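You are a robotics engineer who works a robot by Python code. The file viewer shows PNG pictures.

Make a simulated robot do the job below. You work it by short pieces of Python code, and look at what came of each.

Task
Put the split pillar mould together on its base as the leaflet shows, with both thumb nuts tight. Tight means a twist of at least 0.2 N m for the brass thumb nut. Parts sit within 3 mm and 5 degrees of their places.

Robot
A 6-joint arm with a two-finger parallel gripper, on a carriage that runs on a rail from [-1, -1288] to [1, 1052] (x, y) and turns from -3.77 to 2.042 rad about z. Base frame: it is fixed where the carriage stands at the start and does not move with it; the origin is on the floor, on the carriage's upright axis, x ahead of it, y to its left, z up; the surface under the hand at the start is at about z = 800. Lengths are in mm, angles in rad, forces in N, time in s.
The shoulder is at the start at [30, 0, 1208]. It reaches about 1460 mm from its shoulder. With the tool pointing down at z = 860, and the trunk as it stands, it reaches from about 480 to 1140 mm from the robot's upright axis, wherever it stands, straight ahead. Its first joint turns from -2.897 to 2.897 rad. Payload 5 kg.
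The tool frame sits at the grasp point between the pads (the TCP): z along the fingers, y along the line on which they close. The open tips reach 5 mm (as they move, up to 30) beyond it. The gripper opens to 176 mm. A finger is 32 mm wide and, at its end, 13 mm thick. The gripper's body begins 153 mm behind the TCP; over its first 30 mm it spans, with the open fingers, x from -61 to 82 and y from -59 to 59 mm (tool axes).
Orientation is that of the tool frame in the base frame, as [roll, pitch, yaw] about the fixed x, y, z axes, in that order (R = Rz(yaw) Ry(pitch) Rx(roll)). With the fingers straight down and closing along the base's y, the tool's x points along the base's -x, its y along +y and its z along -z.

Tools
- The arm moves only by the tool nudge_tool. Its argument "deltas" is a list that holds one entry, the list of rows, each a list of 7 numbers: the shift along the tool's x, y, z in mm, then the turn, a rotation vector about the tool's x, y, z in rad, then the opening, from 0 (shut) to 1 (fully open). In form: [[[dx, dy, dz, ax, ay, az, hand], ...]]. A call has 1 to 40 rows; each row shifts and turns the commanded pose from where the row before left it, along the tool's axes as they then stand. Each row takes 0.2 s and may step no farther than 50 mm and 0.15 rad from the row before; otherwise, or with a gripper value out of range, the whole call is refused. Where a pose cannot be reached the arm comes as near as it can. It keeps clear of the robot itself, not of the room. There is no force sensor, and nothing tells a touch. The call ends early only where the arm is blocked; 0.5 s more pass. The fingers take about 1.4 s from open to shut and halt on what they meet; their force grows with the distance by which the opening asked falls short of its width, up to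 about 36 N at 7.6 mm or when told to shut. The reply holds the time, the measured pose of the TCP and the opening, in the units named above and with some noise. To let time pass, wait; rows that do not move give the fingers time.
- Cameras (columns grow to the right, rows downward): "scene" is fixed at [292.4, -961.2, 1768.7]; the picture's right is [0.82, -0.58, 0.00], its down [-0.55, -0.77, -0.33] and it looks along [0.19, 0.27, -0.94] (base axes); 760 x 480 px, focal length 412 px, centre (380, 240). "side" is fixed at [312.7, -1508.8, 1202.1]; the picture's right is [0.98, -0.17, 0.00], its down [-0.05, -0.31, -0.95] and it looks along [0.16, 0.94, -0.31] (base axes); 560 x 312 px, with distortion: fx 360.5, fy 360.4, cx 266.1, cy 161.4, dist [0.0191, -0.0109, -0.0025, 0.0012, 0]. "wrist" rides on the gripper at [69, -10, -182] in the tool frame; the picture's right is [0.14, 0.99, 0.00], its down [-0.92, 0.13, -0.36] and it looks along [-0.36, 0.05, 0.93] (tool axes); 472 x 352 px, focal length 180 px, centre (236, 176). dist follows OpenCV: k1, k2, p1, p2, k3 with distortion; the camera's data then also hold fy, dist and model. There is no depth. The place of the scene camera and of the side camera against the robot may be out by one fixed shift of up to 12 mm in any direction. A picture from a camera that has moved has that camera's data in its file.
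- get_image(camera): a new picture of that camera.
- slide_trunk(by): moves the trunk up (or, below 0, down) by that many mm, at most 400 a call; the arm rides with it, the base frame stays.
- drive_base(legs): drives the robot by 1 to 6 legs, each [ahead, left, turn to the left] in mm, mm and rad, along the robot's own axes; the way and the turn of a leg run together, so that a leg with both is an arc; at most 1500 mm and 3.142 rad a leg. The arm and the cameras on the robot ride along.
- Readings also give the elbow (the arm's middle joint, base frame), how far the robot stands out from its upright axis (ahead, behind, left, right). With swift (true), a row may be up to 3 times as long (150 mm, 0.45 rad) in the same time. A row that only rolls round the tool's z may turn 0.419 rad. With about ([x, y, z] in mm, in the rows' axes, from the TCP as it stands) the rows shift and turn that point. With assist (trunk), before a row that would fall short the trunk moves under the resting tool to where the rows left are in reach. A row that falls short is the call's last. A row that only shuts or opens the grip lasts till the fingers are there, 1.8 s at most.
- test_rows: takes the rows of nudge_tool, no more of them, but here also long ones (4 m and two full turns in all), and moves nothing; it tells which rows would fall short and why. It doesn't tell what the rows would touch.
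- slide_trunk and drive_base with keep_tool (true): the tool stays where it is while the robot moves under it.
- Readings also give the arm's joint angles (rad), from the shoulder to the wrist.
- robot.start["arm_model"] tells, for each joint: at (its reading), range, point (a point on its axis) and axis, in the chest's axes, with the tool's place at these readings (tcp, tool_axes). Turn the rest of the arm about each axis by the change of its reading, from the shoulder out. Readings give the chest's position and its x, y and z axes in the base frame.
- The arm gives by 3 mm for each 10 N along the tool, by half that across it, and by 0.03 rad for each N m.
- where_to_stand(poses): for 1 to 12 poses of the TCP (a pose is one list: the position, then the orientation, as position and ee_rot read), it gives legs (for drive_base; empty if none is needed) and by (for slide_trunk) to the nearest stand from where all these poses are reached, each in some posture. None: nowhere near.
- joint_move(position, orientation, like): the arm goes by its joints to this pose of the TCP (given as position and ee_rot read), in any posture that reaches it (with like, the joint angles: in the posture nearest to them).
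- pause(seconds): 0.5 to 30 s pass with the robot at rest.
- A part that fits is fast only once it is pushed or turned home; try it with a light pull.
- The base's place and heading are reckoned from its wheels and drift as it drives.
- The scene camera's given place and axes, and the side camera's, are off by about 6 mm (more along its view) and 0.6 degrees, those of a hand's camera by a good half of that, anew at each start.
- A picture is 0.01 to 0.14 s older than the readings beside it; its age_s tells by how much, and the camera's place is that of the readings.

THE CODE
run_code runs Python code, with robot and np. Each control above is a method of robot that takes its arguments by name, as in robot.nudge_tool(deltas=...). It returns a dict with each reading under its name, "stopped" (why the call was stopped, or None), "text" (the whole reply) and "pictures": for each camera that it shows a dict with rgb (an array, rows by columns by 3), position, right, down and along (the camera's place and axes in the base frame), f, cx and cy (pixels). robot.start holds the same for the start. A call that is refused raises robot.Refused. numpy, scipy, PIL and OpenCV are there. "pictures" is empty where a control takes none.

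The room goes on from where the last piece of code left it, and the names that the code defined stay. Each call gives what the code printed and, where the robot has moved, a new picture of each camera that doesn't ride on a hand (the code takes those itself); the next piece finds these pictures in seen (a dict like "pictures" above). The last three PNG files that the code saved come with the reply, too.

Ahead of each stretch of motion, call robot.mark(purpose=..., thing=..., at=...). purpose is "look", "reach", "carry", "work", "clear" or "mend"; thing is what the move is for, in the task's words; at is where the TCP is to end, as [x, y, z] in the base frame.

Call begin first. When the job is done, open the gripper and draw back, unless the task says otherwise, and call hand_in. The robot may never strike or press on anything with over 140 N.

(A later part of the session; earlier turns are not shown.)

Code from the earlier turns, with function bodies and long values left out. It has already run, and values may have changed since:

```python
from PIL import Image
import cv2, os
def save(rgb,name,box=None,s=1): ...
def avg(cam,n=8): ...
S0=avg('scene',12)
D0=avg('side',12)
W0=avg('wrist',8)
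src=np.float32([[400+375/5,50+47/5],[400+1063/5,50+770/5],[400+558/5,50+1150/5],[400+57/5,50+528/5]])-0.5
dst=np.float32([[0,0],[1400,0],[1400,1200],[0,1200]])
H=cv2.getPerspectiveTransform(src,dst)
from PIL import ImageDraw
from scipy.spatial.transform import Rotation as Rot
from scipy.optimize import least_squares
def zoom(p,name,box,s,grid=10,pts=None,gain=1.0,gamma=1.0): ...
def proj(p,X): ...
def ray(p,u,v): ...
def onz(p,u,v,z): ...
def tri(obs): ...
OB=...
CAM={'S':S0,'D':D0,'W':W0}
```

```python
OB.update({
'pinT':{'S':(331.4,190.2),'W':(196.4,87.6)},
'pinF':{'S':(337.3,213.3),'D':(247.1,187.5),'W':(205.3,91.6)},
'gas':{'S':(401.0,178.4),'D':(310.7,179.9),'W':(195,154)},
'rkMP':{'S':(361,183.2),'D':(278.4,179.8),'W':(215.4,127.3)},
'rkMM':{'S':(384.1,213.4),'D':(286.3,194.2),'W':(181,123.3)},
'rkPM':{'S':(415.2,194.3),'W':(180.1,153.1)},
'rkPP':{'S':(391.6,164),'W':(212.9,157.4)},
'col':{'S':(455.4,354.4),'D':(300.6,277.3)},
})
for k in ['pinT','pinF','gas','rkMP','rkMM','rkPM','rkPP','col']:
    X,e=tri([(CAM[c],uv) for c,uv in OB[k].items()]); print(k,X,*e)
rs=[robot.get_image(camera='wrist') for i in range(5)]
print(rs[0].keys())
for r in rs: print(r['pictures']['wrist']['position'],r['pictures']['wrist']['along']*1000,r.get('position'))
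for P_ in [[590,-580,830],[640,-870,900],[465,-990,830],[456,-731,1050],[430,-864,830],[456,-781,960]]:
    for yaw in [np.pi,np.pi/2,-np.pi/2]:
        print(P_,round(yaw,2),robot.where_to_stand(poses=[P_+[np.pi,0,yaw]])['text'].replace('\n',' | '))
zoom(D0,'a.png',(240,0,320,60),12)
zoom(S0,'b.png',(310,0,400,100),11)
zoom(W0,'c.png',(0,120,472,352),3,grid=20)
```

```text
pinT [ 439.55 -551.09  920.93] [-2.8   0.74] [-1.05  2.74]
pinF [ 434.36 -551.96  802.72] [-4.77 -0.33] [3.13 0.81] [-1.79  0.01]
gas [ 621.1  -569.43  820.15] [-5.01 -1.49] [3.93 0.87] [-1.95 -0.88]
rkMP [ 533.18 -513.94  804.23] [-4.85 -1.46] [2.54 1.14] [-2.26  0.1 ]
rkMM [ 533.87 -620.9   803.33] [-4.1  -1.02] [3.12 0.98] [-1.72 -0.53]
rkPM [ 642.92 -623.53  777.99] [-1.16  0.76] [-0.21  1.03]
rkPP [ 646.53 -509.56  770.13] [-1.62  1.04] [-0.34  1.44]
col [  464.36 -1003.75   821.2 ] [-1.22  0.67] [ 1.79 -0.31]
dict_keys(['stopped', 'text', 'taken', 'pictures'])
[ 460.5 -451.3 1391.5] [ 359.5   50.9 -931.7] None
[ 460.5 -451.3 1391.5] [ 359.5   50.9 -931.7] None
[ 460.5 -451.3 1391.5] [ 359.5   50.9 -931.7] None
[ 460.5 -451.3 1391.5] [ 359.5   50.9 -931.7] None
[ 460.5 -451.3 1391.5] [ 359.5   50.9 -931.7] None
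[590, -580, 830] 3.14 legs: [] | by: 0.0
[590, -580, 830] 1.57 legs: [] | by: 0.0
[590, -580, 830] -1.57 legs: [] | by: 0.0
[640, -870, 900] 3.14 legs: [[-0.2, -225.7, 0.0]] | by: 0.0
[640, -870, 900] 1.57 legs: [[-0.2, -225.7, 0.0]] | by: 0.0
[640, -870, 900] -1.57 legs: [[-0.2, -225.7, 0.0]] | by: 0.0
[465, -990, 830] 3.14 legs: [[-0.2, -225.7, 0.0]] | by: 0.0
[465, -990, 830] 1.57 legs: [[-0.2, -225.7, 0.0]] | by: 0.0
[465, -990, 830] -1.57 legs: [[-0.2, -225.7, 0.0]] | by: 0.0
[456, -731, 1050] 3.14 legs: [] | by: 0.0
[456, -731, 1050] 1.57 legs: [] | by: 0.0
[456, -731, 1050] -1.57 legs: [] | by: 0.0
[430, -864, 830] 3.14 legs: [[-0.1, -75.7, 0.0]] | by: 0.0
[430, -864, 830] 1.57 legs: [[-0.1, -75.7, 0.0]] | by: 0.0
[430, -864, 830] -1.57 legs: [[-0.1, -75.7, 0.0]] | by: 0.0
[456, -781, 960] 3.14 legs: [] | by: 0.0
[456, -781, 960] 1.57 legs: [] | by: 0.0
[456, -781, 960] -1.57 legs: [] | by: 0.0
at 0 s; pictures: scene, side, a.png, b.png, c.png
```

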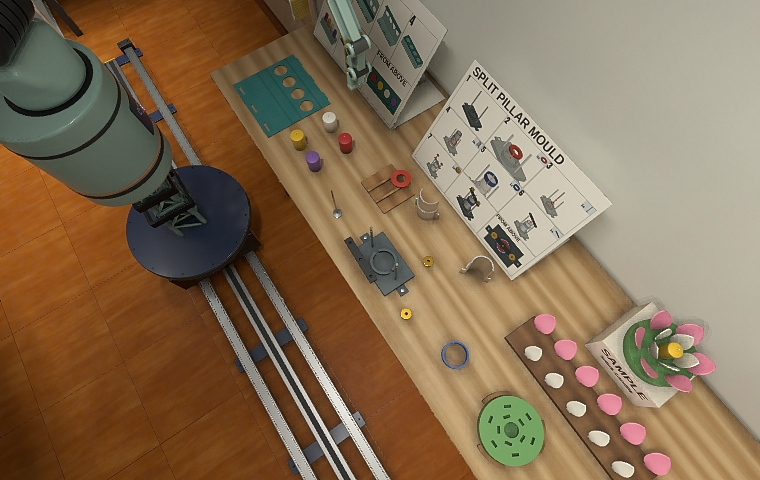

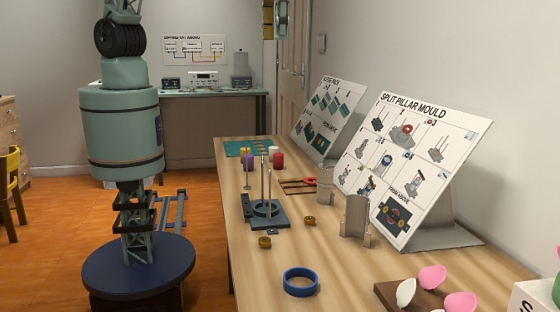

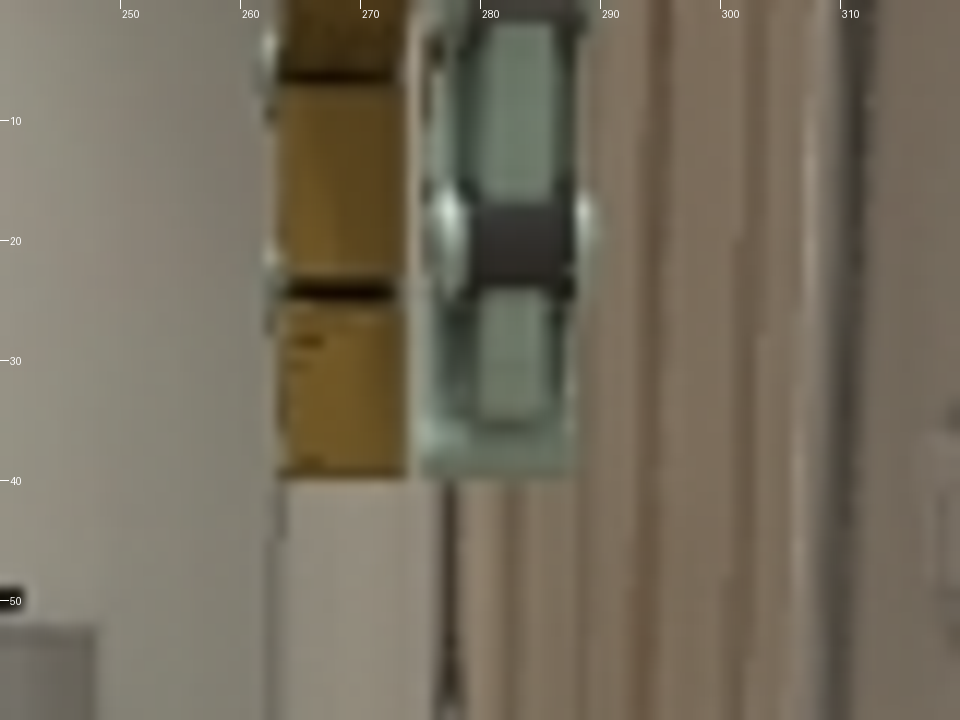

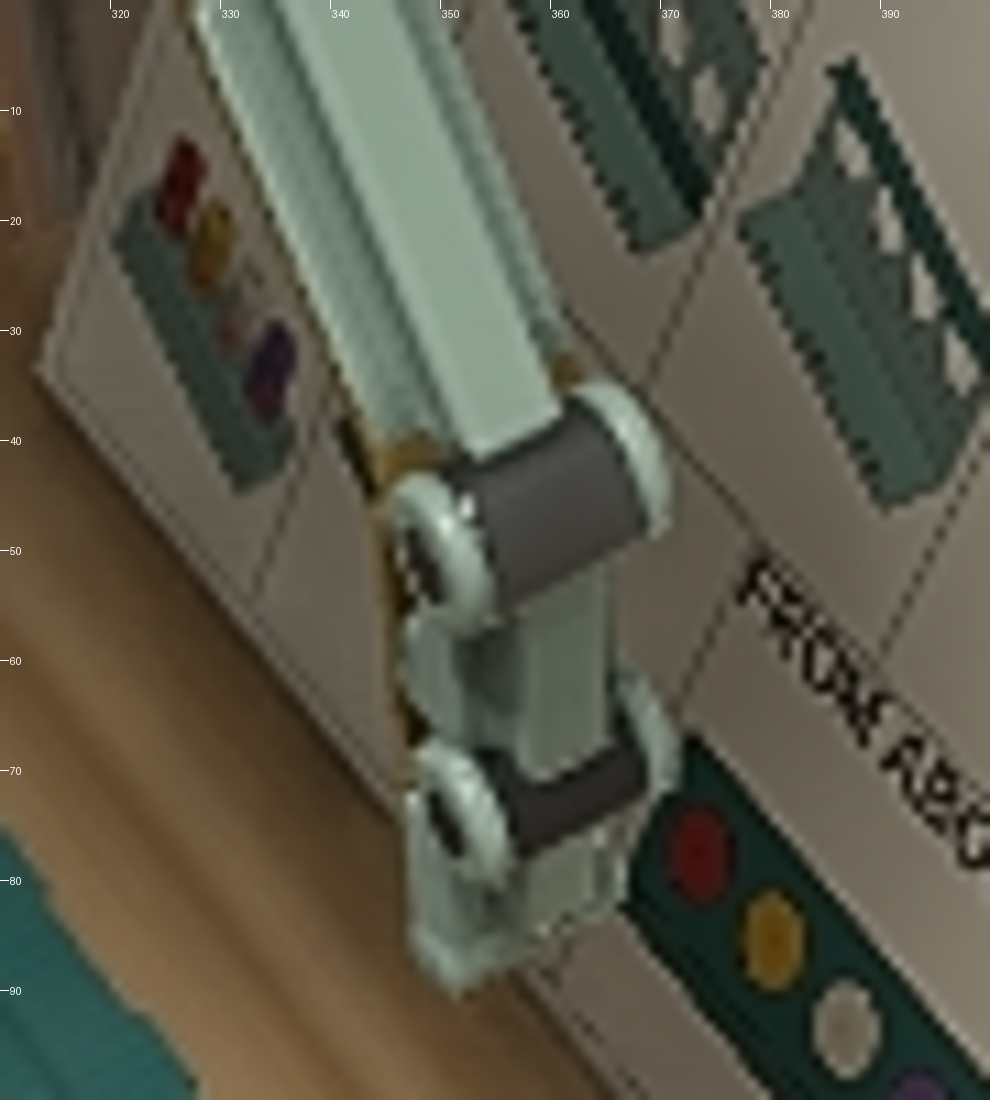

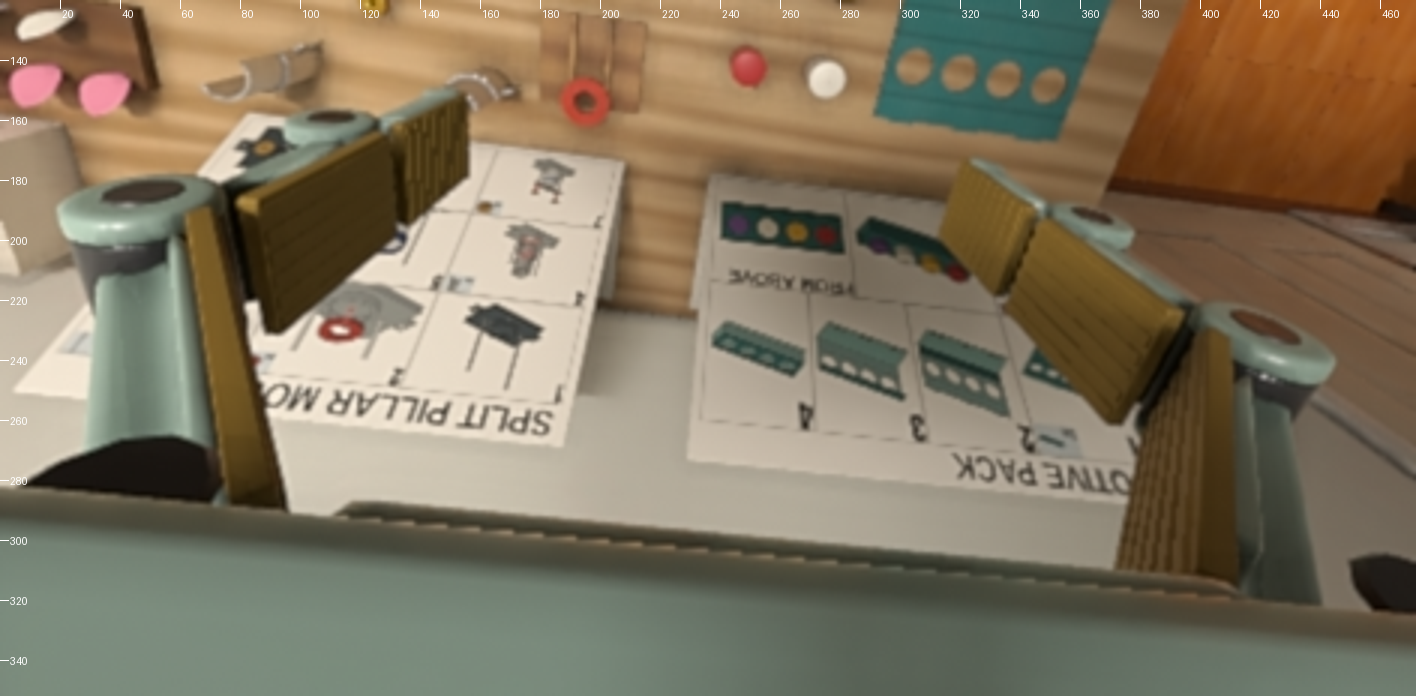

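```python
def f_top(u,v,z): return onz(S0,u,v,z)
for nm,uv,z in [('s1a',(422.6,188.2),890),('s1b',(438.7,200.7),890),('s2a',(493.1,270.9),890),('s2b',(471,262.5),890),('gas',(401,178.4),820),('col',(455.4,354.4),820)]:
    print(nm,f_top(*uv,z))
# leaflet corners
for nm,s,d in [('TL',(475,59.4),(383.3,90.5)),('TR',(612.6,204),(493.3,120)),('BR',(511.6,280),(400.5,252))]:
    print(nm,*tri([(S0,s),(D0,d)]))
print('BL',f_top(411.4,155.6,802))
pi=np.pi
poses=[[621,-569,840,pi,0,pi/2],[435,-552,920,pi,0,pi/2],[435,-552,1080,pi,0,pi/2],[640,-870,900,pi,0,pi/2],[465,-1003,830,pi,0,pi/2],[465,-1003,1000,pi,0,pi/2],[456,-731,1100,pi,0,pi/2],[413,-694,835,pi,0,pi/2],[430,-864,830,pi,0,pi],[456,-781,960,pi,0,0],[640,-870,1050,pi,0,pi/2],[456,-731,840,pi,0,pi/2]]
print(robot.where_to_stand(poses=poses)['text'])
```

```text
s1a [ 630.67 -659.09  890.  ]
s1b [ 641.71 -706.84  890.  ]
s2a [ 634.53 -910.4   890.  ]
s2b [ 607.08 -867.26  890.  ]
gas [ 629.17 -580.35  820.  ]
col [  467.7  -1004.28   820.  ]
TL [ 826.66 -544.28 1073.93] [array([-3.21,  1.48]), array([ 2.49, -0.97])]
TR [ 826.13 -949.74 1069.96] [array([-1.98,  0.36]), array([ 2.05, -0.8 ])]
BR [ 682.23 -947.34  812.39] [array([-1.52,  0.51]), array([ 1.95, -0.41])]
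BL [ 699.07 -533.96  802.  ]
legs: [[-0.2, -225.7, 0.0]]
by: 0.0
at 0 s; pictures: scene, side
```

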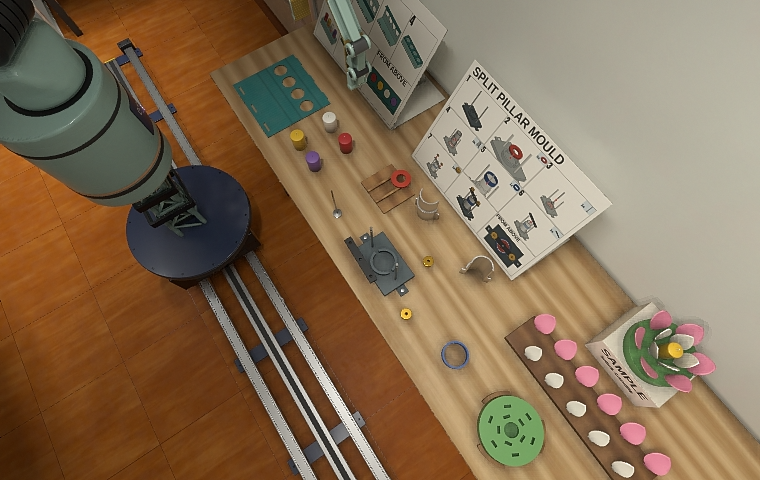

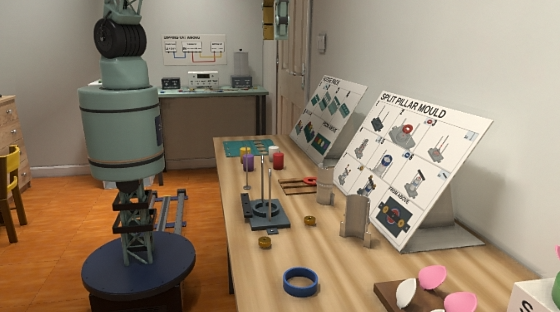

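```python
robot.mark(purpose='reach',thing='red seal ring',at=[529,-676,1210])
r=robot.drive_base(legs=[[0,-235,0]])
print(r['text'])
W1=avg('wrist',8); R1=r
save(W1['rgb'],'a.png',None,3)
print(W1['position'])
```

```text
clock: 2.0
position: [529.9, -676.0, 1209.6]
ee_rot: [3.142, -0.001, -3.137]
width: 176.0
joint angles: [0.724, 0.36, 0.0, 1.885, 0.0, 0.899, -0.724]
elbow: [232.1, -416.0, 1800.5]
trunk travel left (down, up): [-175.0, 175.0]
robot x, y, heading: [0.5, -236.5, 0.007]
stands out: [600.0, 247.0, 1519.0, 1282.0]
chest position: [-0.5, -236.8, 1208.7]
chest axes: [[1.0, 0.004, 0.0002], [-0.004, 1.0, 0.0001], [-0.0002, -0.0001, 1.0]]
[ 461.2 -687.4 1391.4]
at 2 s; pictures: scene, side, a.png
```

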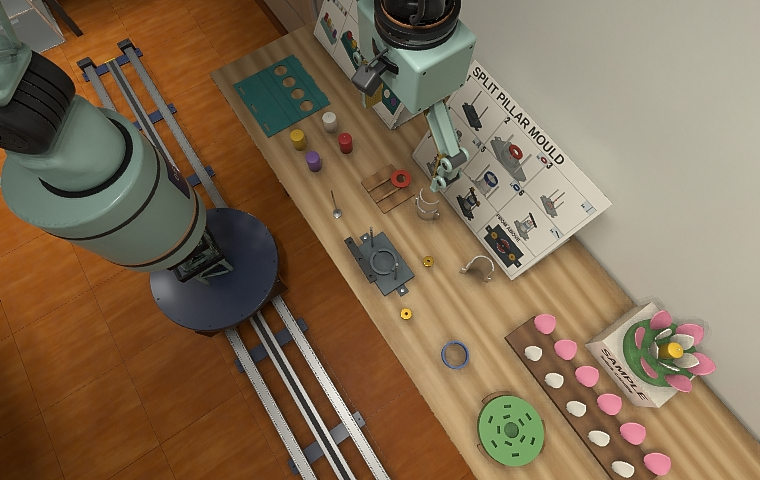

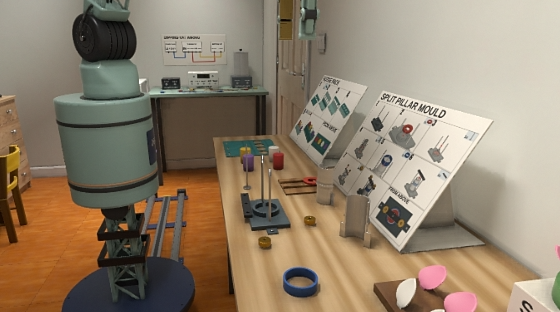

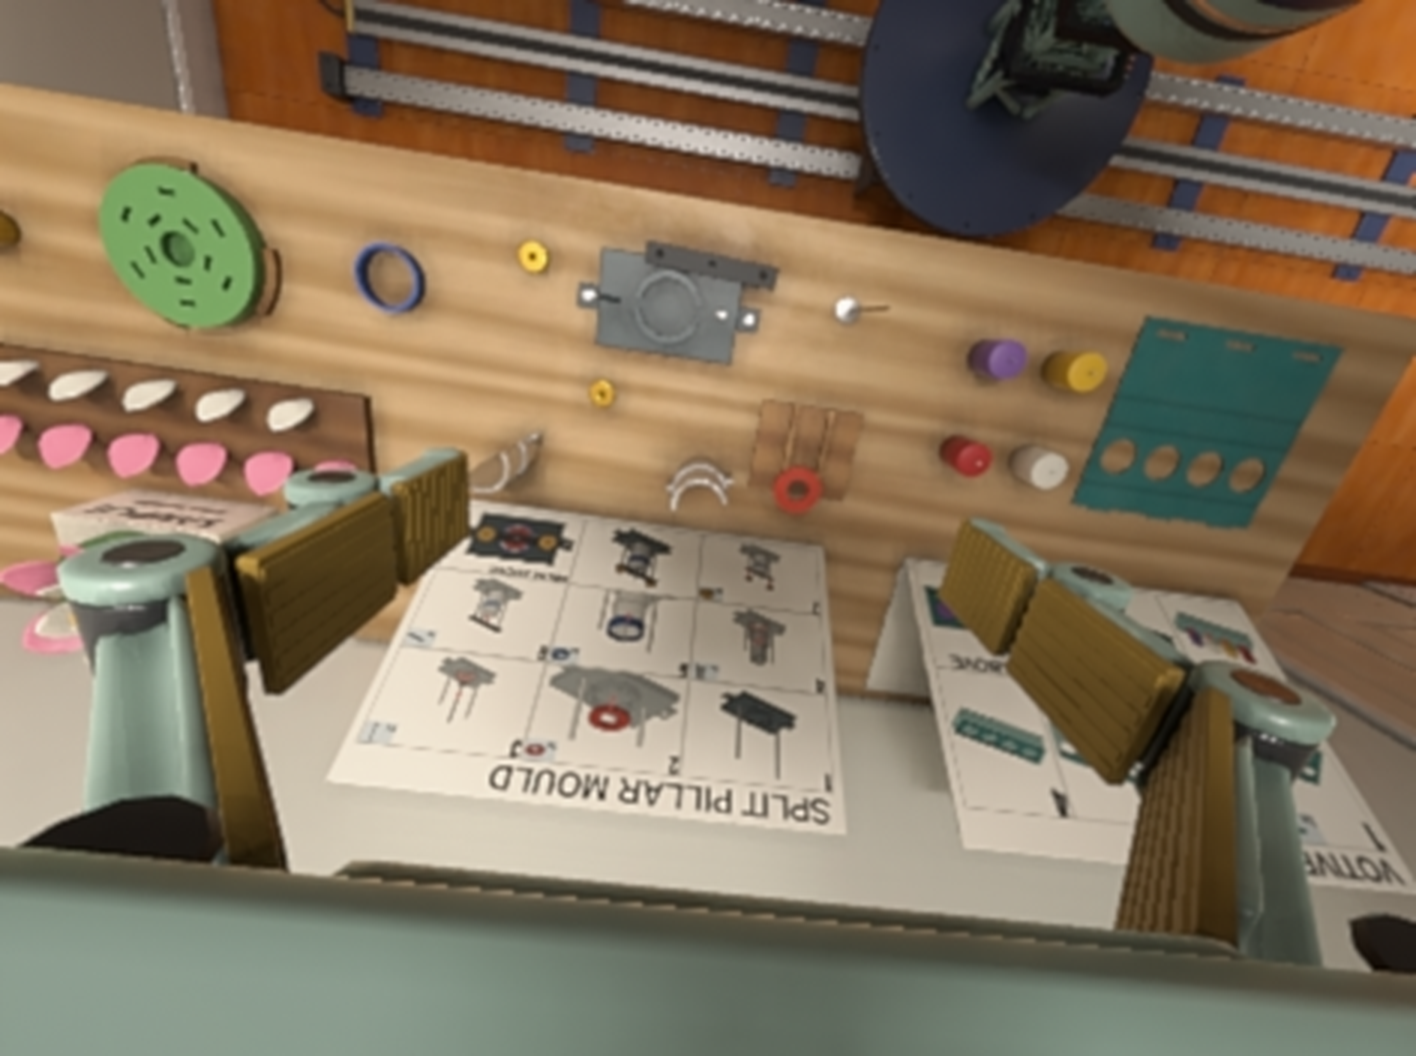

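```python
from scipy.spatial.transform import Slerp
RD=np.diag([-1.,1,-1])
def Rpsi(psi,tilt=None):
    R=Rot.from_euler('z',psi).as_matrix()@RD
    if tilt is not None: R=Rot.from_rotvec(tilt).as_matrix()@R
    return R
def Rread(r): return Rot.from_euler('xyz',r['ee_rot']).as_matrix()
CMD={'p':np.array([530.0,-676.3,1210.0]),'R':Rpsi(0.004),'w':176.}
LOG=[]
def plan(wps,v=40.,wv=0.14,ease=True,start=None):
    """wps: list of (pos,R,width). Rows along the polyline, eased at both ends."""
    st=start or CMD
    P=[st['p']]+[np.asarray(w[0],float) for w in wps]; Rs=[st['R']]+[w[1] for w in wps]; Ws=[st['w']]+[w[2] for w in wps]
    L=[]
    for i in range(len(wps)):
        ang=np.linalg.norm(Rot.from_matrix(Rs[i].T@Rs[i+1]).as_rotvec())
        vi=wps[i][3] if len(wps[i])>3 else v
        L.append(max(np.linalg.norm(P[i+1]-P[i])/vi,ang/wv,1e-6))
    T=np.r_[0,np.cumsum(L)]; tot=T[-1]
    n=int(np.ceil(tot-1e-6)); 
    if ease and tot>1.5:
        n=int(np.ceil(tot+1.0)); wgt=np.ones(n); wgt[0]=wgt[-1]=0.5
    else: n=max(n,1); wgt=np.ones(n)
    s=np.cumsum(wgt)/wgt.sum()*tot
    rows=[];p=st['p'];R=st['R']
    for t in s:
        i=min(np.searchsorted(T,t-1e-9)-1,len(wps)-1); i=max(i,0); a=min((t-T[i])/L[i],1)
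        pn=P[i]+(P[i+1]-P[i])*a
        Rn=Rs[i]@Rot.from_rotvec(Rot.from_matrix(Rs[i].T@Rs[i+1]).as_rotvec()*a).as_matrix()
        wn=Ws[i]+(Ws[i+1]-Ws[i])*a
        rows.append([*(R.T@(pn-p)),*Rot.from_matrix(R.T@Rn).as_rotvec(),float(np.clip(wn/176,0,1))])
        p,R=pn,Rn
    return [[float(x) for x in r] for r in rows]
def send(rows,**kw):
    global last
    r=robot.nudge_tool(deltas=[rows],**kw)
    for q in rows:
        CMD['p']=CMD['p']+CMD['R']@np.array(q[:3]); CMD['R']=CMD['R']@Rot.from_rotvec(q[3:6]).as_matrix(); CMD['w']=q[6]*176
    dr=Rot.from_matrix(Rread(r)@CMD['R'].T).as_rotvec()
    print('t',r['clock'],'stopped',r['stopped'],'pos',r['position'],'cmd',CMD['p'],'err',np.array(r['position'])-CMD['p'],'rot err mrad',dr*1000,'w',r['width'],'q7',r['joint angles'][-1])
    LOG.append((r['clock'],np.array(r['position']),Rread(r),r['width'],CMD['p'].copy(),CMD['R'].copy(),r['joint angles']))
    last=r
    return r
def go(wps,**kw): return send(plan(wps,**kw))
def test(wps,**kw): print(robot.test_rows(deltas=[plan(wps,**kw)])['text'])
def grip(w): return send([[0,0,0,0,0,0,w/176]])
V={}
def snap(name,fixed=True):
    W=avg('wrist',8); W['tcp']=np.array(last['position']);W['R']=Rread(last);W['w']=last['width'];W['cp']=CMD['p'].copy();W['cR']=CMD['R'].copy()
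    V[name]={'W':W}
    if fixed: V[name]['S']=avg('scene',4);V[name]['D']=avg('side',4)
    return V[name]
wps=[([621,-569,925],Rpsi(-pi/2),75)]
test(wps)
robot.mark(purpose='reach',thing='red seal ring',at=[621,-569,925])
r=go(wps); print(r['text'])
v=snap('g1')
save(v['W']['rgb'],'a.png',None,3)
zoom(v['D'],'b.png',(240,60,380,220),7)
```

```text
every row is in reach
t 5.2 stopped None pos [621.2, -570.6, 924.1] cmd [ 621. -569.  925.] err [ 0.2 -1.6 -0.9] rot err mrad [ 0.    0.59 -0.8 ] w 75.2 q7 1.061
clock: 5.2
position: [621.2, -570.6, 924.1]
ee_rot: [-3.141, 0.0, 1.57]
width: 75.2
joint angles: [0.517, 0.705, 0.0, 2.04, -0.002, 0.398, 1.061]
elbow: [426.3, -460.5, 1671.8]
joints allow a turn about the tool's z of: [1.92, -4.014]
trunk travel left (down, up): [-175.0, 175.0]
robot x, y, heading: [1.0, -232.6, 0.004]
stands out: [690.0, 247.0, 1520.0, 1281.0]
chest position: [-2.3, -236.6, 1207.2]
chest axes: [[1.0, 0.004, 0.0001], [-0.004, 1.0, 0.0], [-0.0001, 0.0, 1.0]]
at 5 s; pictures: scene, side, a.png, b.png
```

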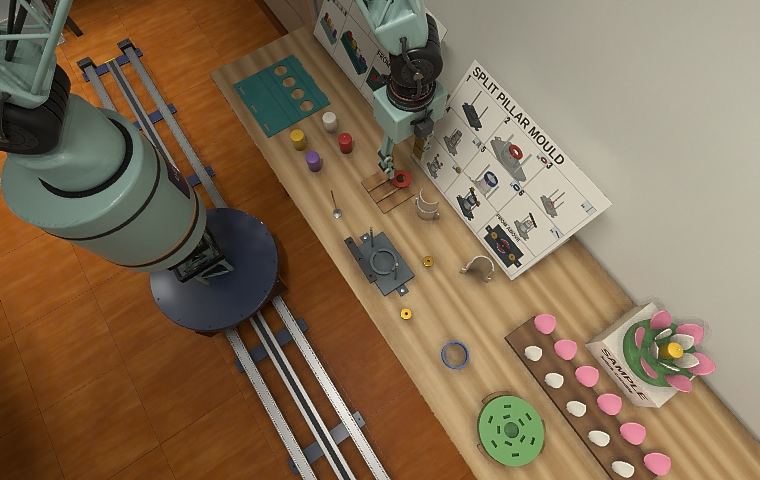

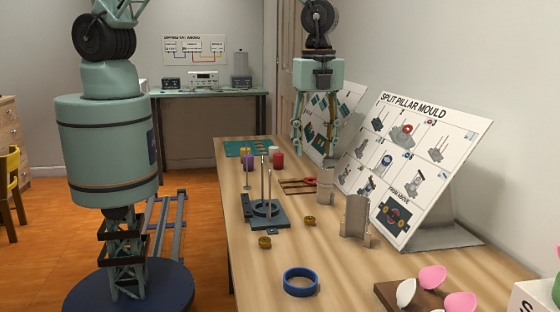

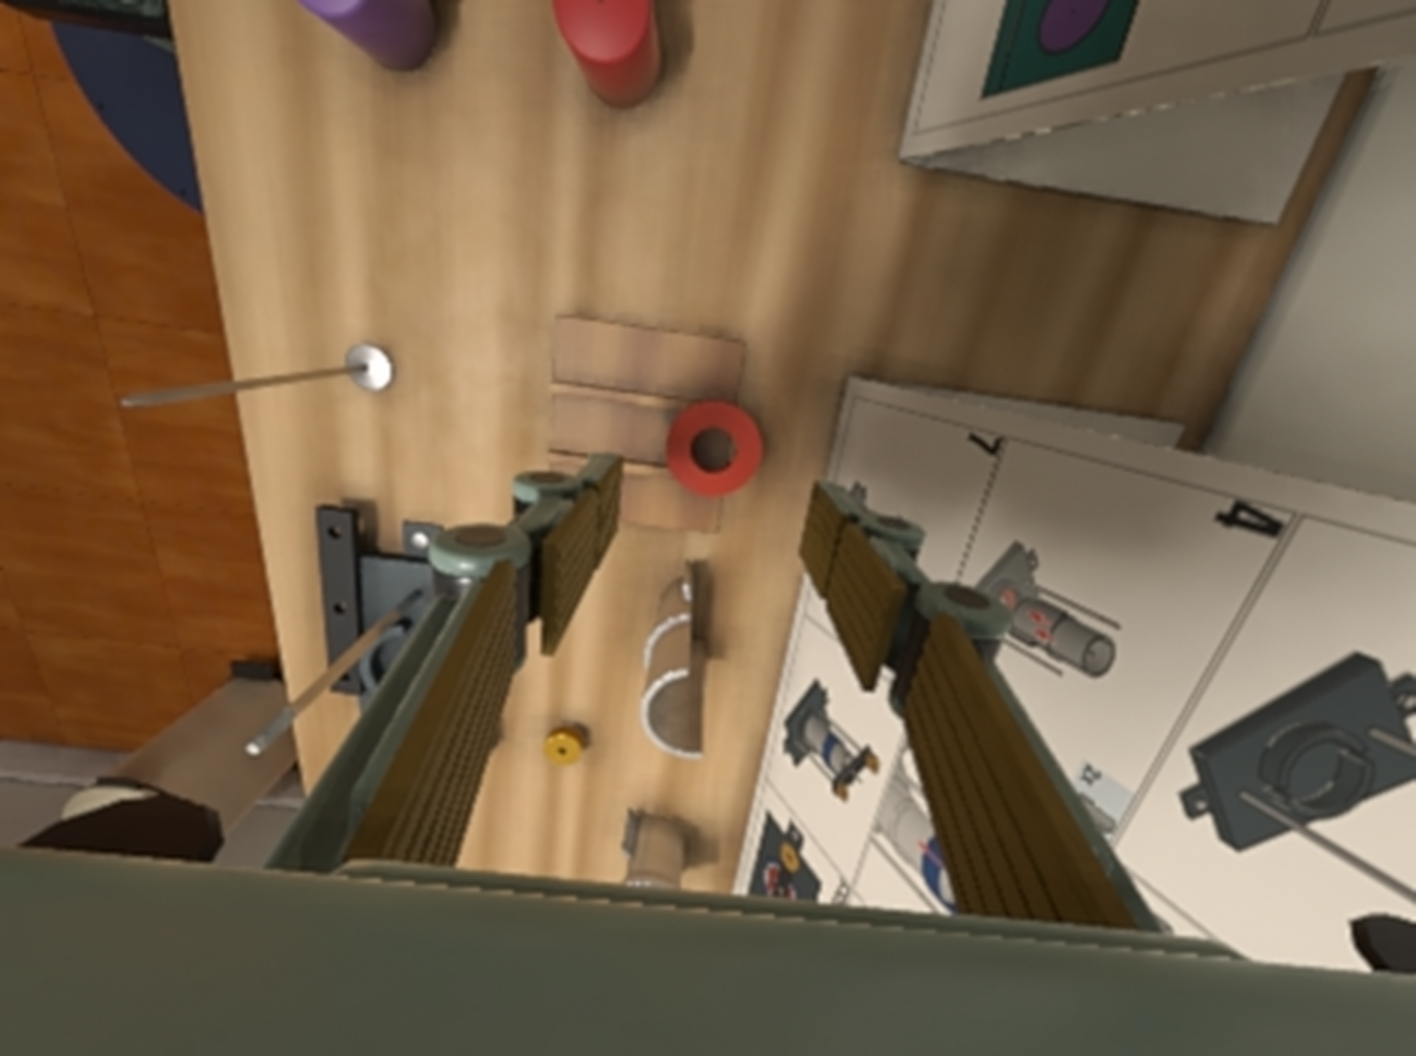

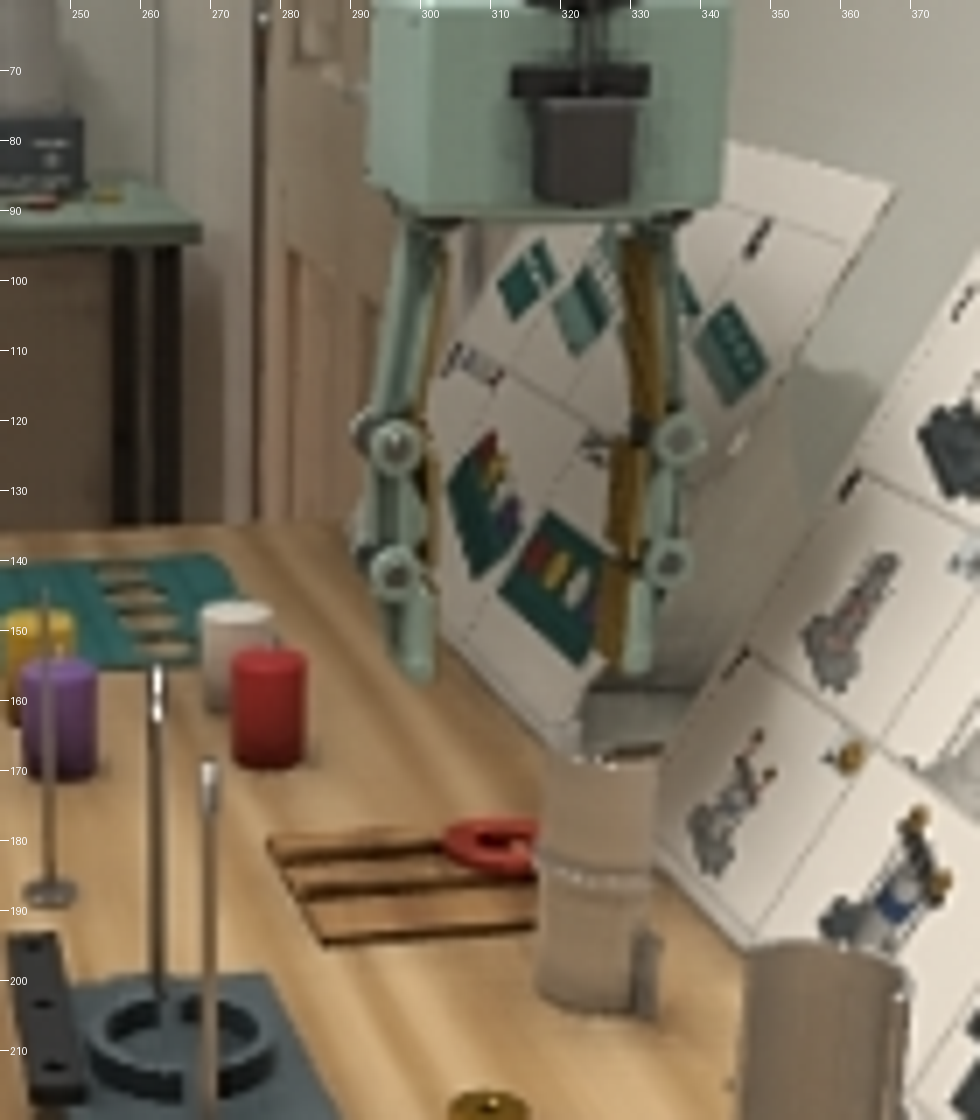

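```python
zoom(V['g1']['W'],'a.png',(30,90,300,270),5,gamma=0.8)
zoom(W1,'b.png',(110,70,305,180),7)
zoom(V['g1']['W'],'c.png',(235,130,472,320),6,gamma=0.8)
```

```text
at 5 s; pictures: a.png, b.png, c.png
```

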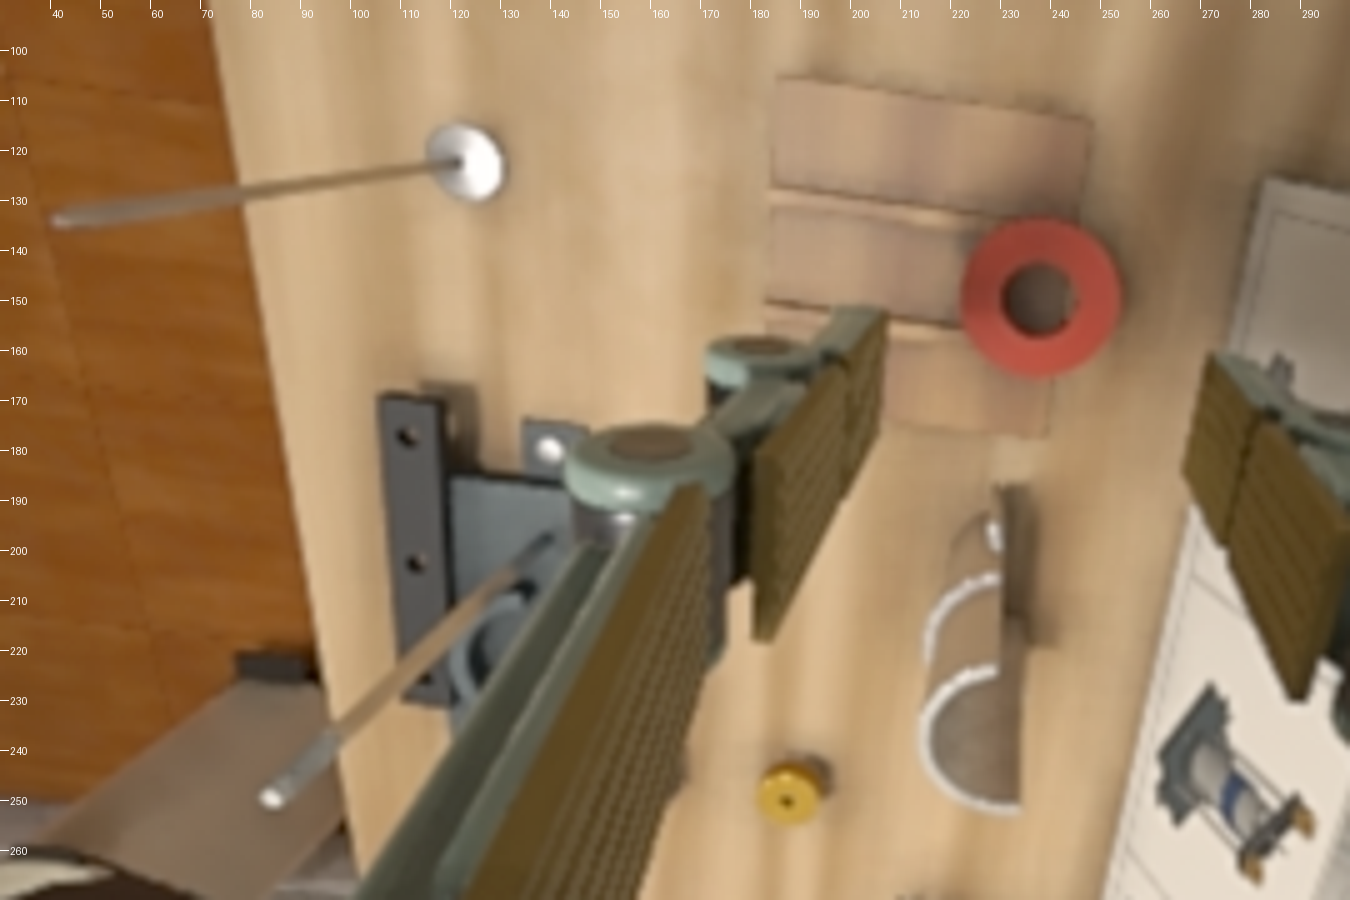

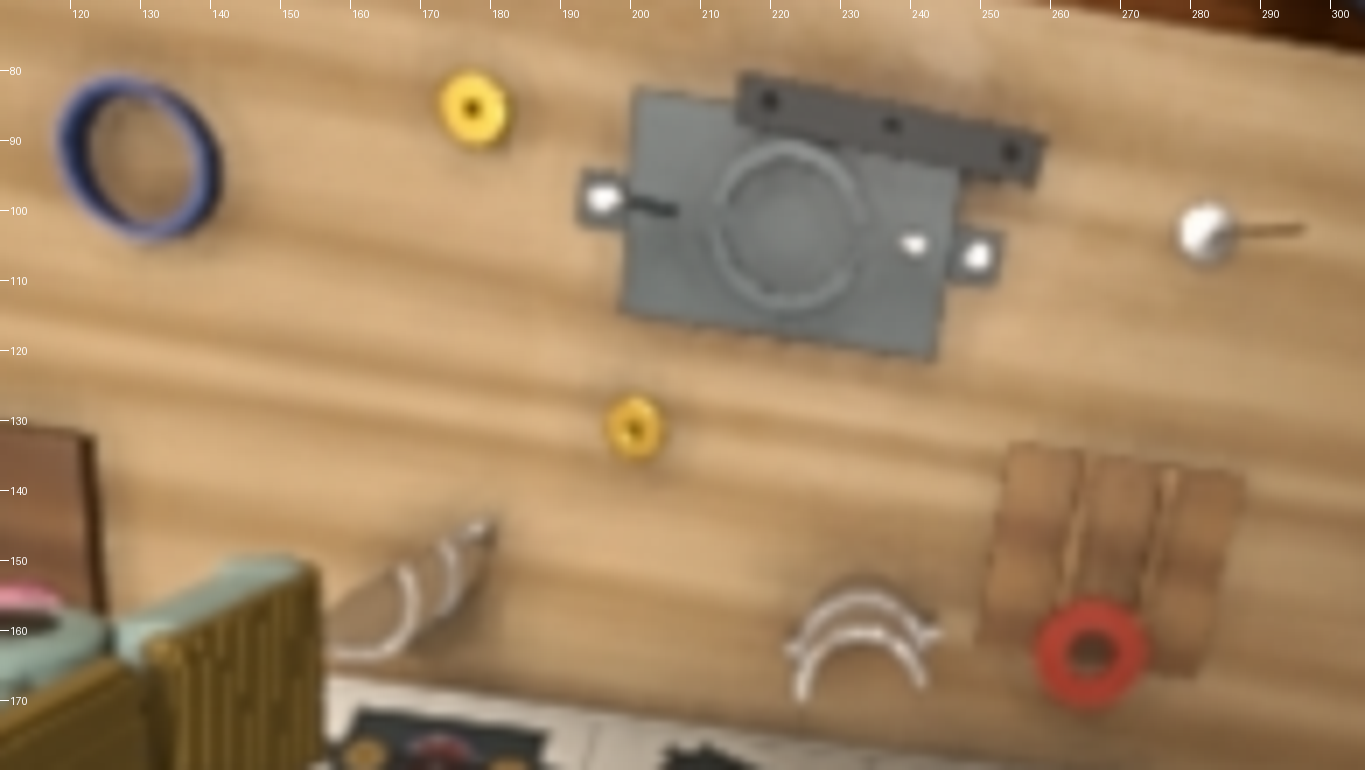

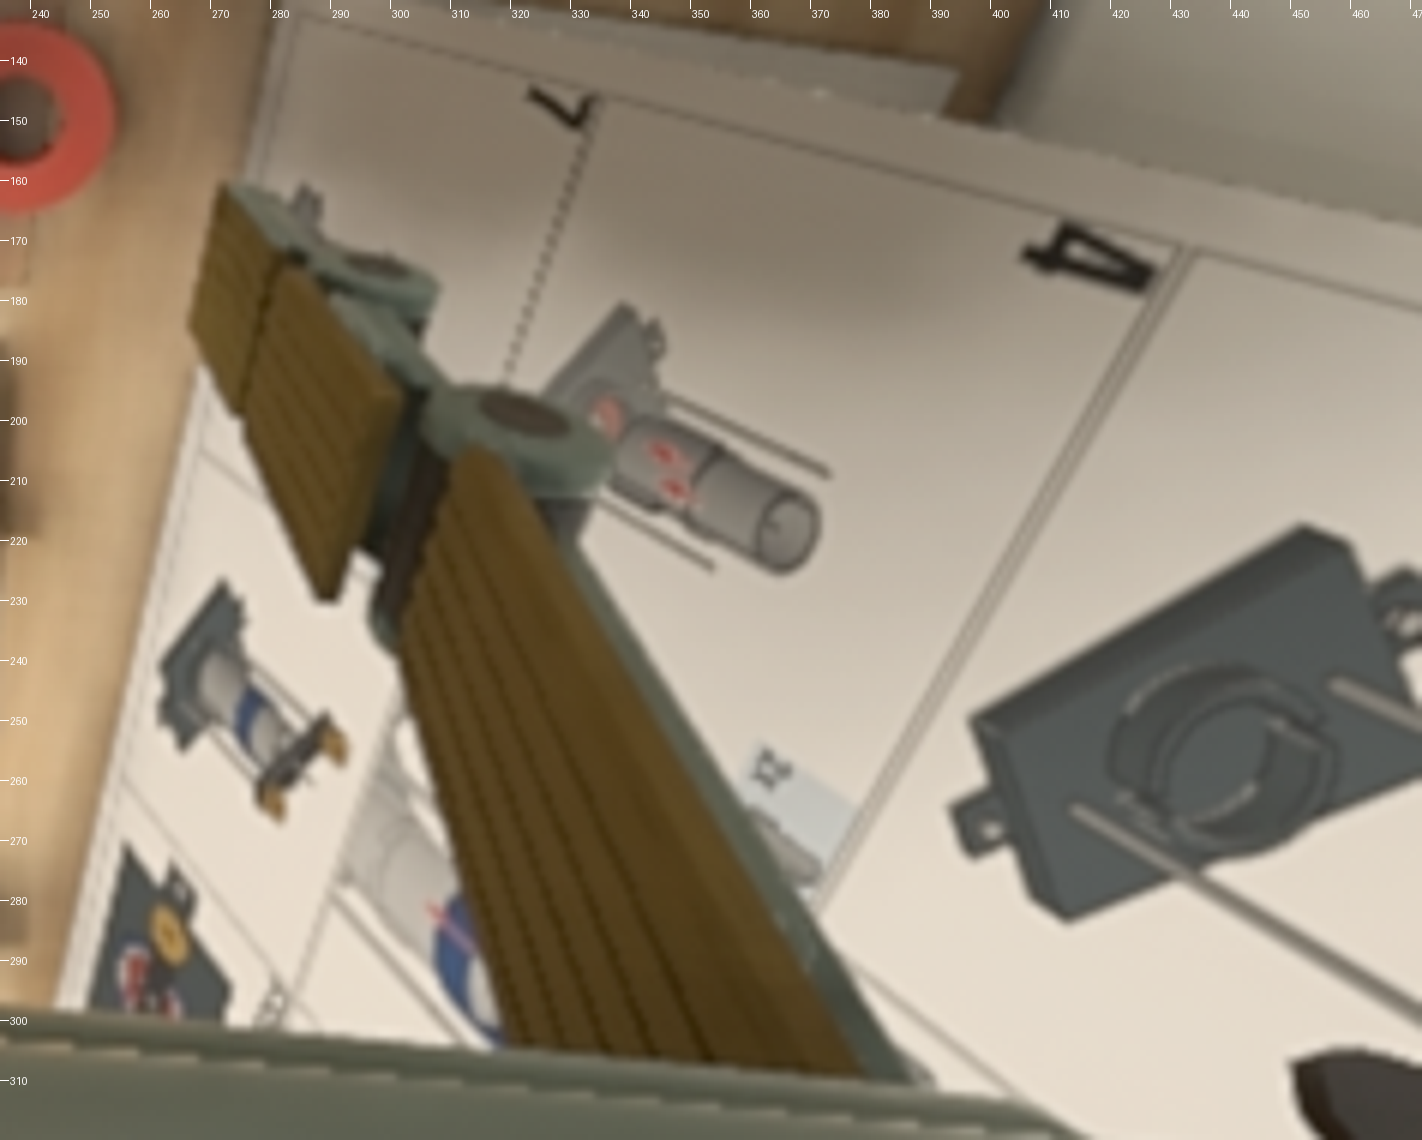

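```python
W0['tcp']=np.array(robot.start['position']);W0['R']=Rread(robot.start)
W1['tcp']=np.array(R1['position']);W1['R']=Rread(R1)
CAM={'S':S0,'D':D0,'W':W0,'W1':W1,'g1':V['g1']['W']}
for c in ['W','W1','g1']:
    p=CAM[c]; print(c,p['R'].T@(p['position']-p['tcp']),p['R'].T@p['right']*100,p['R'].T@p['along']*100)
def add(c,d):
    for k,uv in d.items(): OB.setdefault(k,{})[c]=uv
add('g1',{'pinT':(42,134),'pinF':(122.8,122.4),'gas':(238,149.4),'rkMP':(185,104.8),'rkPP':(248.4,113.8),'rkPM':(239.4,177.4),'barP':(111.4,176.8),'barC':(113.2,202.4),'screwP':(139.8,179.6),'rodPt':(84.4,249.6),'rodPb':(139.8,197.6),'nutA':(187.4,250.2),'s1a':(229.4,224.2),'s1b':(234,251.6)})
add('W1',{'nutB':(177.6,85.4),'nutA':(200.7,131.1),'barM':(219.9,84.3),'barC':(237.4,87.7),'barP':(254.4,91.7),'screwP':(249.7,106.4),'rodPt':(240.6,104.9),'rodMb':(206.3,100.1),'cMM':(200.6,82.4),'cPM':(198.4,114.9),'cPP':(243.7,121.7),'pinF':(282.6,103.1),'pinT':(296.3,102.7),'gas':(265.9,163),'rkMM':(254.1,133),'rkMP':(288.1,137.4),'rkPP':(281.1,166.7),'rkPM':(249.3,161.9),'s1a':(241.9,168.3),'s1b':(224.4,169.9)})
add('S',{'s1a':(422.6,188.2),'s1b':(438.7,200.7)})
add('D',{'pinT':(246.5,144.3)})
# tool points: (view, camera, sx, sy, width, uv)
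TO=[('g1','g1',16,-1,75.2,(207.4,152.4)),('g1','g1',-16,-1,75.2,(206,176.4)),('g1','g1',16,1,75.2,(271.8,160.7)),('g1','g1',-16,1,75.2,(266.5,184)),
    ('W1','W1',16,-1,176,(155.5,151.5)),('W1','W1',-16,-1,176,(156.5,177.5)),('W1','W1',16,1,176,(322.7,173.3)),('W1','W1',-16,1,176,(312.7,196.7)),
    ('g1','D',-16,-1,75.2,(301.7,157.4)),('g1','D',-16,1,75.2,(329.1,156.3))]
def corr(p,rv,t):
    q=dict(p);Rm=Rot.from_rotvec(rv).as_matrix()
    for a in ['right','down','along']: q[a]=Rm@p[a]
    q['position']=p['position']+t; return q
def wcorr(p,m,d=np.zeros(6)):
    # m: mount error in tool axes; d: error of this view's reading
    q=corr(p,p['R']@m[:3]/1000,p['R']@m[3:6])
    Rm=Rot.from_rotvec(d[:3]/1000).as_matrix()
    q=corr(q,d[:3]/1000,Rm@(q['position']-p['tcp'])+p['tcp']-q['position']+d[3:])
    q['tcp']=p['tcp']+d[3:];q['R']=Rm@p['R']; return q
def BA(verbose=True):
    global C,X,MOUNT,ZT
    wv=[c for c in CAM if c not in 'SD']; names=[k for k in OB if len(OB[k])>=2]
    ws=sorted({t[4] for t in TO})
    X0=[tri([(CAM[c],uv) for c,uv in OB[k].items()])[0] for k in names]
    x0=np.r_[np.zeros(18+6*len(wv)),[25.]*len(ws),np.ravel(X0)]
    def un(x):
        C={'S':corr(S0,x[:3]/1000,x[3:6]),'D':corr(D0,x[6:9]/1000,x[9:12])}
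        for i,c in enumerate(wv): C[c]=wcorr(CAM[c],x[12:18],x[18+6*i:24+6*i])
        o=18+6*len(wv)
        return C,dict(zip(ws,x[o:o+len(ws)])),dict(zip(names,x[o+len(ws):].reshape(-1,3)))
    def res(x,show=False):
        C,ZT,X=un(x);r=[]
        for c in CAM:
            ks=[k for k in names if c in OB[k]]
            if not ks: continue
            e=proj(C[c],[X[k] for k in ks])-np.array([OB[k][c] for k in ks]); r+=list(e.ravel()/0.35)
            if show: print(c,'rms',np.sqrt((e**2).mean()).round(2),[(k,q) for k,q in zip(ks,e) if abs(q).max()>0.7])
        for vw,c,sx,sy,w,uv in TO:
            e=proj(C[c],C[vw]['tcp']+C[vw]['R']@[sx,sy*w/2,ZT[w]])[0]-uv; r+=list(e/0.7)
            if show: print(' tip',vw,c,e,end=';')
        r+=list(x[:3]/8)+list(x[3:6]/8)+list(x[6:9]/8)+list(x[9:12]/8)+list(x[12:15]/4)+list(x[15:18]/2.5)
        for i,c in enumerate(wv):
            d=x[18+6*i:24+6*i]
            r+=list(d[:3]/([1,1,5] if c=='W' else 0.8))+list(d[3:]/([3,5,0.5] if c=='W' else 0.5))
        if 176 in ZT: r.append((ZT[176]-5)/0.7)
        for a in 'PM': r+=list((X['rod%st'%a]-X['rod%sb'%a])[:2]/0.3)
        zs=[X[k][2] for k in ['cPP','cPM','cMM']]; r+=list((zs-np.mean(zs))/0.2)
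        zs=[X[k][2] for k in ['rkMP','rkMM','rkPM','rkPP']]; r+=list((zs-np.mean(zs))/0.2)
        r.append((X['rodPt']-X['rodMt'])[2]/0.3)
        return np.array(r)
    s=least_squares(res,x0,loss='soft_l1',x_scale=1.0)
    C,ZT,X=un(s.x); MOUNT=s.x[12:18]
    if verbose:
        res(s.x,True);print();print('S',s.x[:6],'D',s.x[6:12],'mount',MOUNT)
        for i,c in enumerate(wv): print(c,s.x[18+6*i:24+6*i])
        print(ZT)
        for k in names: print(k,X[k])
BA()
```

```text
W [  68.51  -10.27 -180.99] [13.73 99.05 -0.14] [-35.95   5.12  93.17]
W1 [  68.93  -11.16 -181.73] [13.78 99.05  0.08] [-36.07   4.94  93.14]
g1 [  68.49  -10.36 -182.39] [13.77 99.05 -0.05] [-35.8    5.03  93.25]
S rms 0.17 []
D rms 0.25 [('gas', array([1.11, 0.13])), ('rkMP', array([-0.78,  0.29]))]
W rms 0.19 [('rodMt', array([-0.73,  0.04]))]
W1 rms 0.23 []
g1 rms 0.16 []
 tip g1 g1 [ 0.19 -0.91]; tip g1 g1 [-0.48  0.41]; tip g1 g1 [-0.88 -0.75]; tip g1 g1 [-0.86  0.41]; tip W1 W1 [ 0.55 -0.98]; tip W1 W1 [0.27 1.59]; tip W1 W1 [-0.79 -0.85]; tip W1 W1 [0.52 1.85]; tip g1 D [ 0.34 -0.08]; tip g1 D [-1.1 -0.4];
S [ 5.5   1.56 24.84 -0.33 -3.81  7.26] D [-3.17  0.26 -1.48  6.39  1.17 -0.88] mount [-1.13 -1.4   1.39  0.87 -1.47  5.41]
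W [-0.13  0.06  0.17 -0.12 -2.83  0.1 ]
W1 [ 0.31  0.04 -0.23 -0.12  0.21 -0.16]
g1 [-0.13  0.12  0.18  0.1  -0.17  0.03]
{75.2: np.float64(28.439185727270246), 176: np.float64(4.8535987083364445)}
screwP [ 456.15 -646.68  803.72]
screwM [ 456.1  -809.98  802.57]
cPP [ 501.62 -658.63  808.16]
cPM [ 501.46 -797.91  808.2 ]
cMM [ 412.87 -797.35  808.19]
rodPb [ 457.09 -678.73  810.2 ]
rodPt [ 457.01 -678.68  938.05]
rodMb [ 456.97 -778.    808.76]
rodMt [ 456.87 -777.91  937.93]
nutA [ 548.98 -787.03  813.69]
nutB [ 430.34 -861.6   812.62]
barP [ 415.91 -641.11  817.93]
barC [ 413.01 -691.49  817.42]
barM [ 410.86 -741.57  817.53]
pinT [ 433.89 -549.82  930.7 ]
pinF [ 433.33 -550.18  801.18]
gas [ 621.55 -565.46  817.31]
rkMP [ 531.47 -510.4   802.02]
rkMM [ 533.16 -618.54  802.  ]
rkPM [ 631.13 -618.71  802.  ]
rkPP [ 630.7  -509.74  802.02]
col [ 469.49 -998.98  814.62]
s1a [ 621.22 -649.45  899.25]
s1b [ 633.81 -697.17  897.68]
at 5 s; pictures: none, as the robot has not moved
```

```python
from scipy.ndimage import map_coordinates, gaussian_filter1d
def circ(c,r,a0=0,a1=360,n=60,R=None):
    a=np.radians(np.linspace(a0,a1,n,endpoint=(a1-a0)<360)); q=np.c_[r*np.cos(a),r*np.sin(a),0*a]
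    if R is not None: q=q@R.T
    return np.asarray(c,float)+q
def line(a,b,n=20): return np.linspace(np.asarray(a,float),np.asarray(b,float),n)
def over(p,name,box,s,curves,gamma=1.0,gain=1.0,grid=10,r=0.9):
    zoom(p,name,box,s,grid=grid,gamma=gamma,gain=gain)
    im=Image.open(name);d=ImageDraw.Draw(im)
    cols=[(0,255,0),(0,255,255),(255,0,255),(255,255,0)]
    for i,cv in enumerate(curves):
        for q in proj(p,cv):
            X_=(q[0]-box[0])*s;Y_=(q[1]-box[1])*s
            d.ellipse([X_-r,Y_-r,X_+r,Y_+r],fill=cols[i%4])
    im.save(name)
def boxat(p,P,hw,hh=None):
    u,v=proj(p,P)[0];hh=hh or hw; return (int(u-hw),int(v-hh),int(u+hw),int(v+hh))
def edges(p,cv,rng=2.0,chan=None,sign=0):
    uv=proj(p,cv);t=np.gradient(uv,axis=0);t/=np.linalg.norm(t,axis=1)[:,None];n=np.c_[t[:,1],-t[:,0]]
    s=np.arange(-rng-1,rng+1.01,0.1);pts=uv[:,None,:]+s[None,:,None]*n[:,None,:]
    img=p['rgb'].astype(float)
    chs=[img[...,i] for i in range(3)] if chan is None else [img@np.array(chan,float)]
    pr=np.stack([map_coordinates(c,[pts[...,1]-0.5,pts[...,0]-0.5],order=3,mode='nearest') for c in chs],-1)
    g=gaussian_filter1d(pr,3,axis=1,order=1)*10
    m=np.linalg.norm(g,axis=-1) if sign==0 else np.maximum(sign*g.mean(-1),0)
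    m[:,:10]=0;m[:,-10:]=0
    i=m.argmax(1);mag=m.max(1);ok=(i>10)&(i<len(s)-11)
    return uv+s[i][:,None]*n,n,mag*ok
def efit(model,x0,prior=None,rng=(2.5,1.5,1.2),minmag=6,verbose=True):
    """model(x) -> list of (camera, curve[, opts])"""
    x=np.array(x0,float);x0=np.array(x0,float)
    for rg in rng:
        E=[edges(m[0],m[1],rg,**(m[2] if len(m)>2 else {})) for m in model(x)]
        def res(x,split=False):
            r=[]
            for m,(e,n,mag) in zip(model(x),E):
                r.append((((proj(m[0],m[1])-e)*n).sum(1))[mag>minmag])
            if split: return r
            r=np.concatenate(r)/0.25
            if prior is not None: r=np.r_[r,(x-x0)/np.array(prior)]
            return r
        s=least_squares(res,x,loss='cauchy');x=s.x
    if verbose: print('fit',x,[ (len(q),round(float(np.mean(q)),2),round(float(np.std(q)),2)) if len(q) else 0 for q in res(x,True)])
    return x
RED=dict(chan=[1,-1,0])
def mg(x):
    c=x[:3]
    return [(C['g1'],circ(c,x[3]),RED),(C['g1'],circ(c,x[4]),RED),(C['W1'],circ(c,x[3]),RED),(C['S'],circ(c,x[3],-30,150),RED),
            (C['D'],circ(c,x[3],85,150,15),RED),(C['D'],circ(c-[0,0,x[5]],x[3],190,255,15),RED)]
xg=efit(mg,[621.5,-565.5,817.3,25.5,12,5])
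cv=[circ(xg[:3],xg[3]),circ(xg[:3],xg[4]),circ(xg[:3]-[0,0,xg[5]],xg[3])]
over(C['D'],'a.png',(275,168,330,198),22,cv,grid=5)
over(C['g1'],'b.png',(180,100,280,190),10,cv)
bc=np.array([457,-728.3,818.2])
def ms(x):
    c=x[:3]
    return [(C['S'],circ(c,x[3],-10,75,30)),(C['S'],circ(c,x[3],105,170,30)),(C['S'],circ(c,x[4],200,255,30)),
     (C['D'],circ(c,x[3],10,70,15)),(C['D'],circ(c,x[3],110,170,15)),(C['D'],circ(c,x[4],200,255,15)),(C['D'],circ(c,x[4],300,340,15))]
xs=efit(ms,[*bc,27,32])
cv=[circ(xs[:3],xs[3]),circ(xs[:3],xs[4]),circ([xs[0],xs[1],808.2],xs[4],180,360)]
over(C['S'],'t1.png',(362,240,406,284),16,cv,gain=1.6);over(C['D'],'t2.png',(244,188,288,232),16,cv,gain=1.6)
def cat(names,out):
    ims=[Image.open(n) for n in names];o=Image.new('RGB',(sum(i.width for i in ims),max(i.height for i in ims)));x=0
    for i in ims:o.paste(i,(x,0));x+=i.width
    o.save(out)
    for n in names: os.remove(n)
cat(['t1.png','t2.png'],'c.png')
```

```text
fit [ 621.76 -566.1   817.47   25.81   11.87    2.62] [(60, -0.01, 0.18), (60, -0.01, 0.13), (60, -0.01, 0.16), (60, -0.02, 0.12), (15, 0.02, 0.14), (15, -0.18, 0.34)]
fit [ 456.74 -728.71  821.24   26.89   32.22] [(30, 0.01, 0.11), (30, -0.02, 0.21), (30, 0.04, 0.14), (14, 0.01, 0.22), (15, -0.07, 0.12), (15, 0.06, 0.15), (15, -0.1, 0.14)]
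at 5 s; pictures: a.png, b.png, c.png
```

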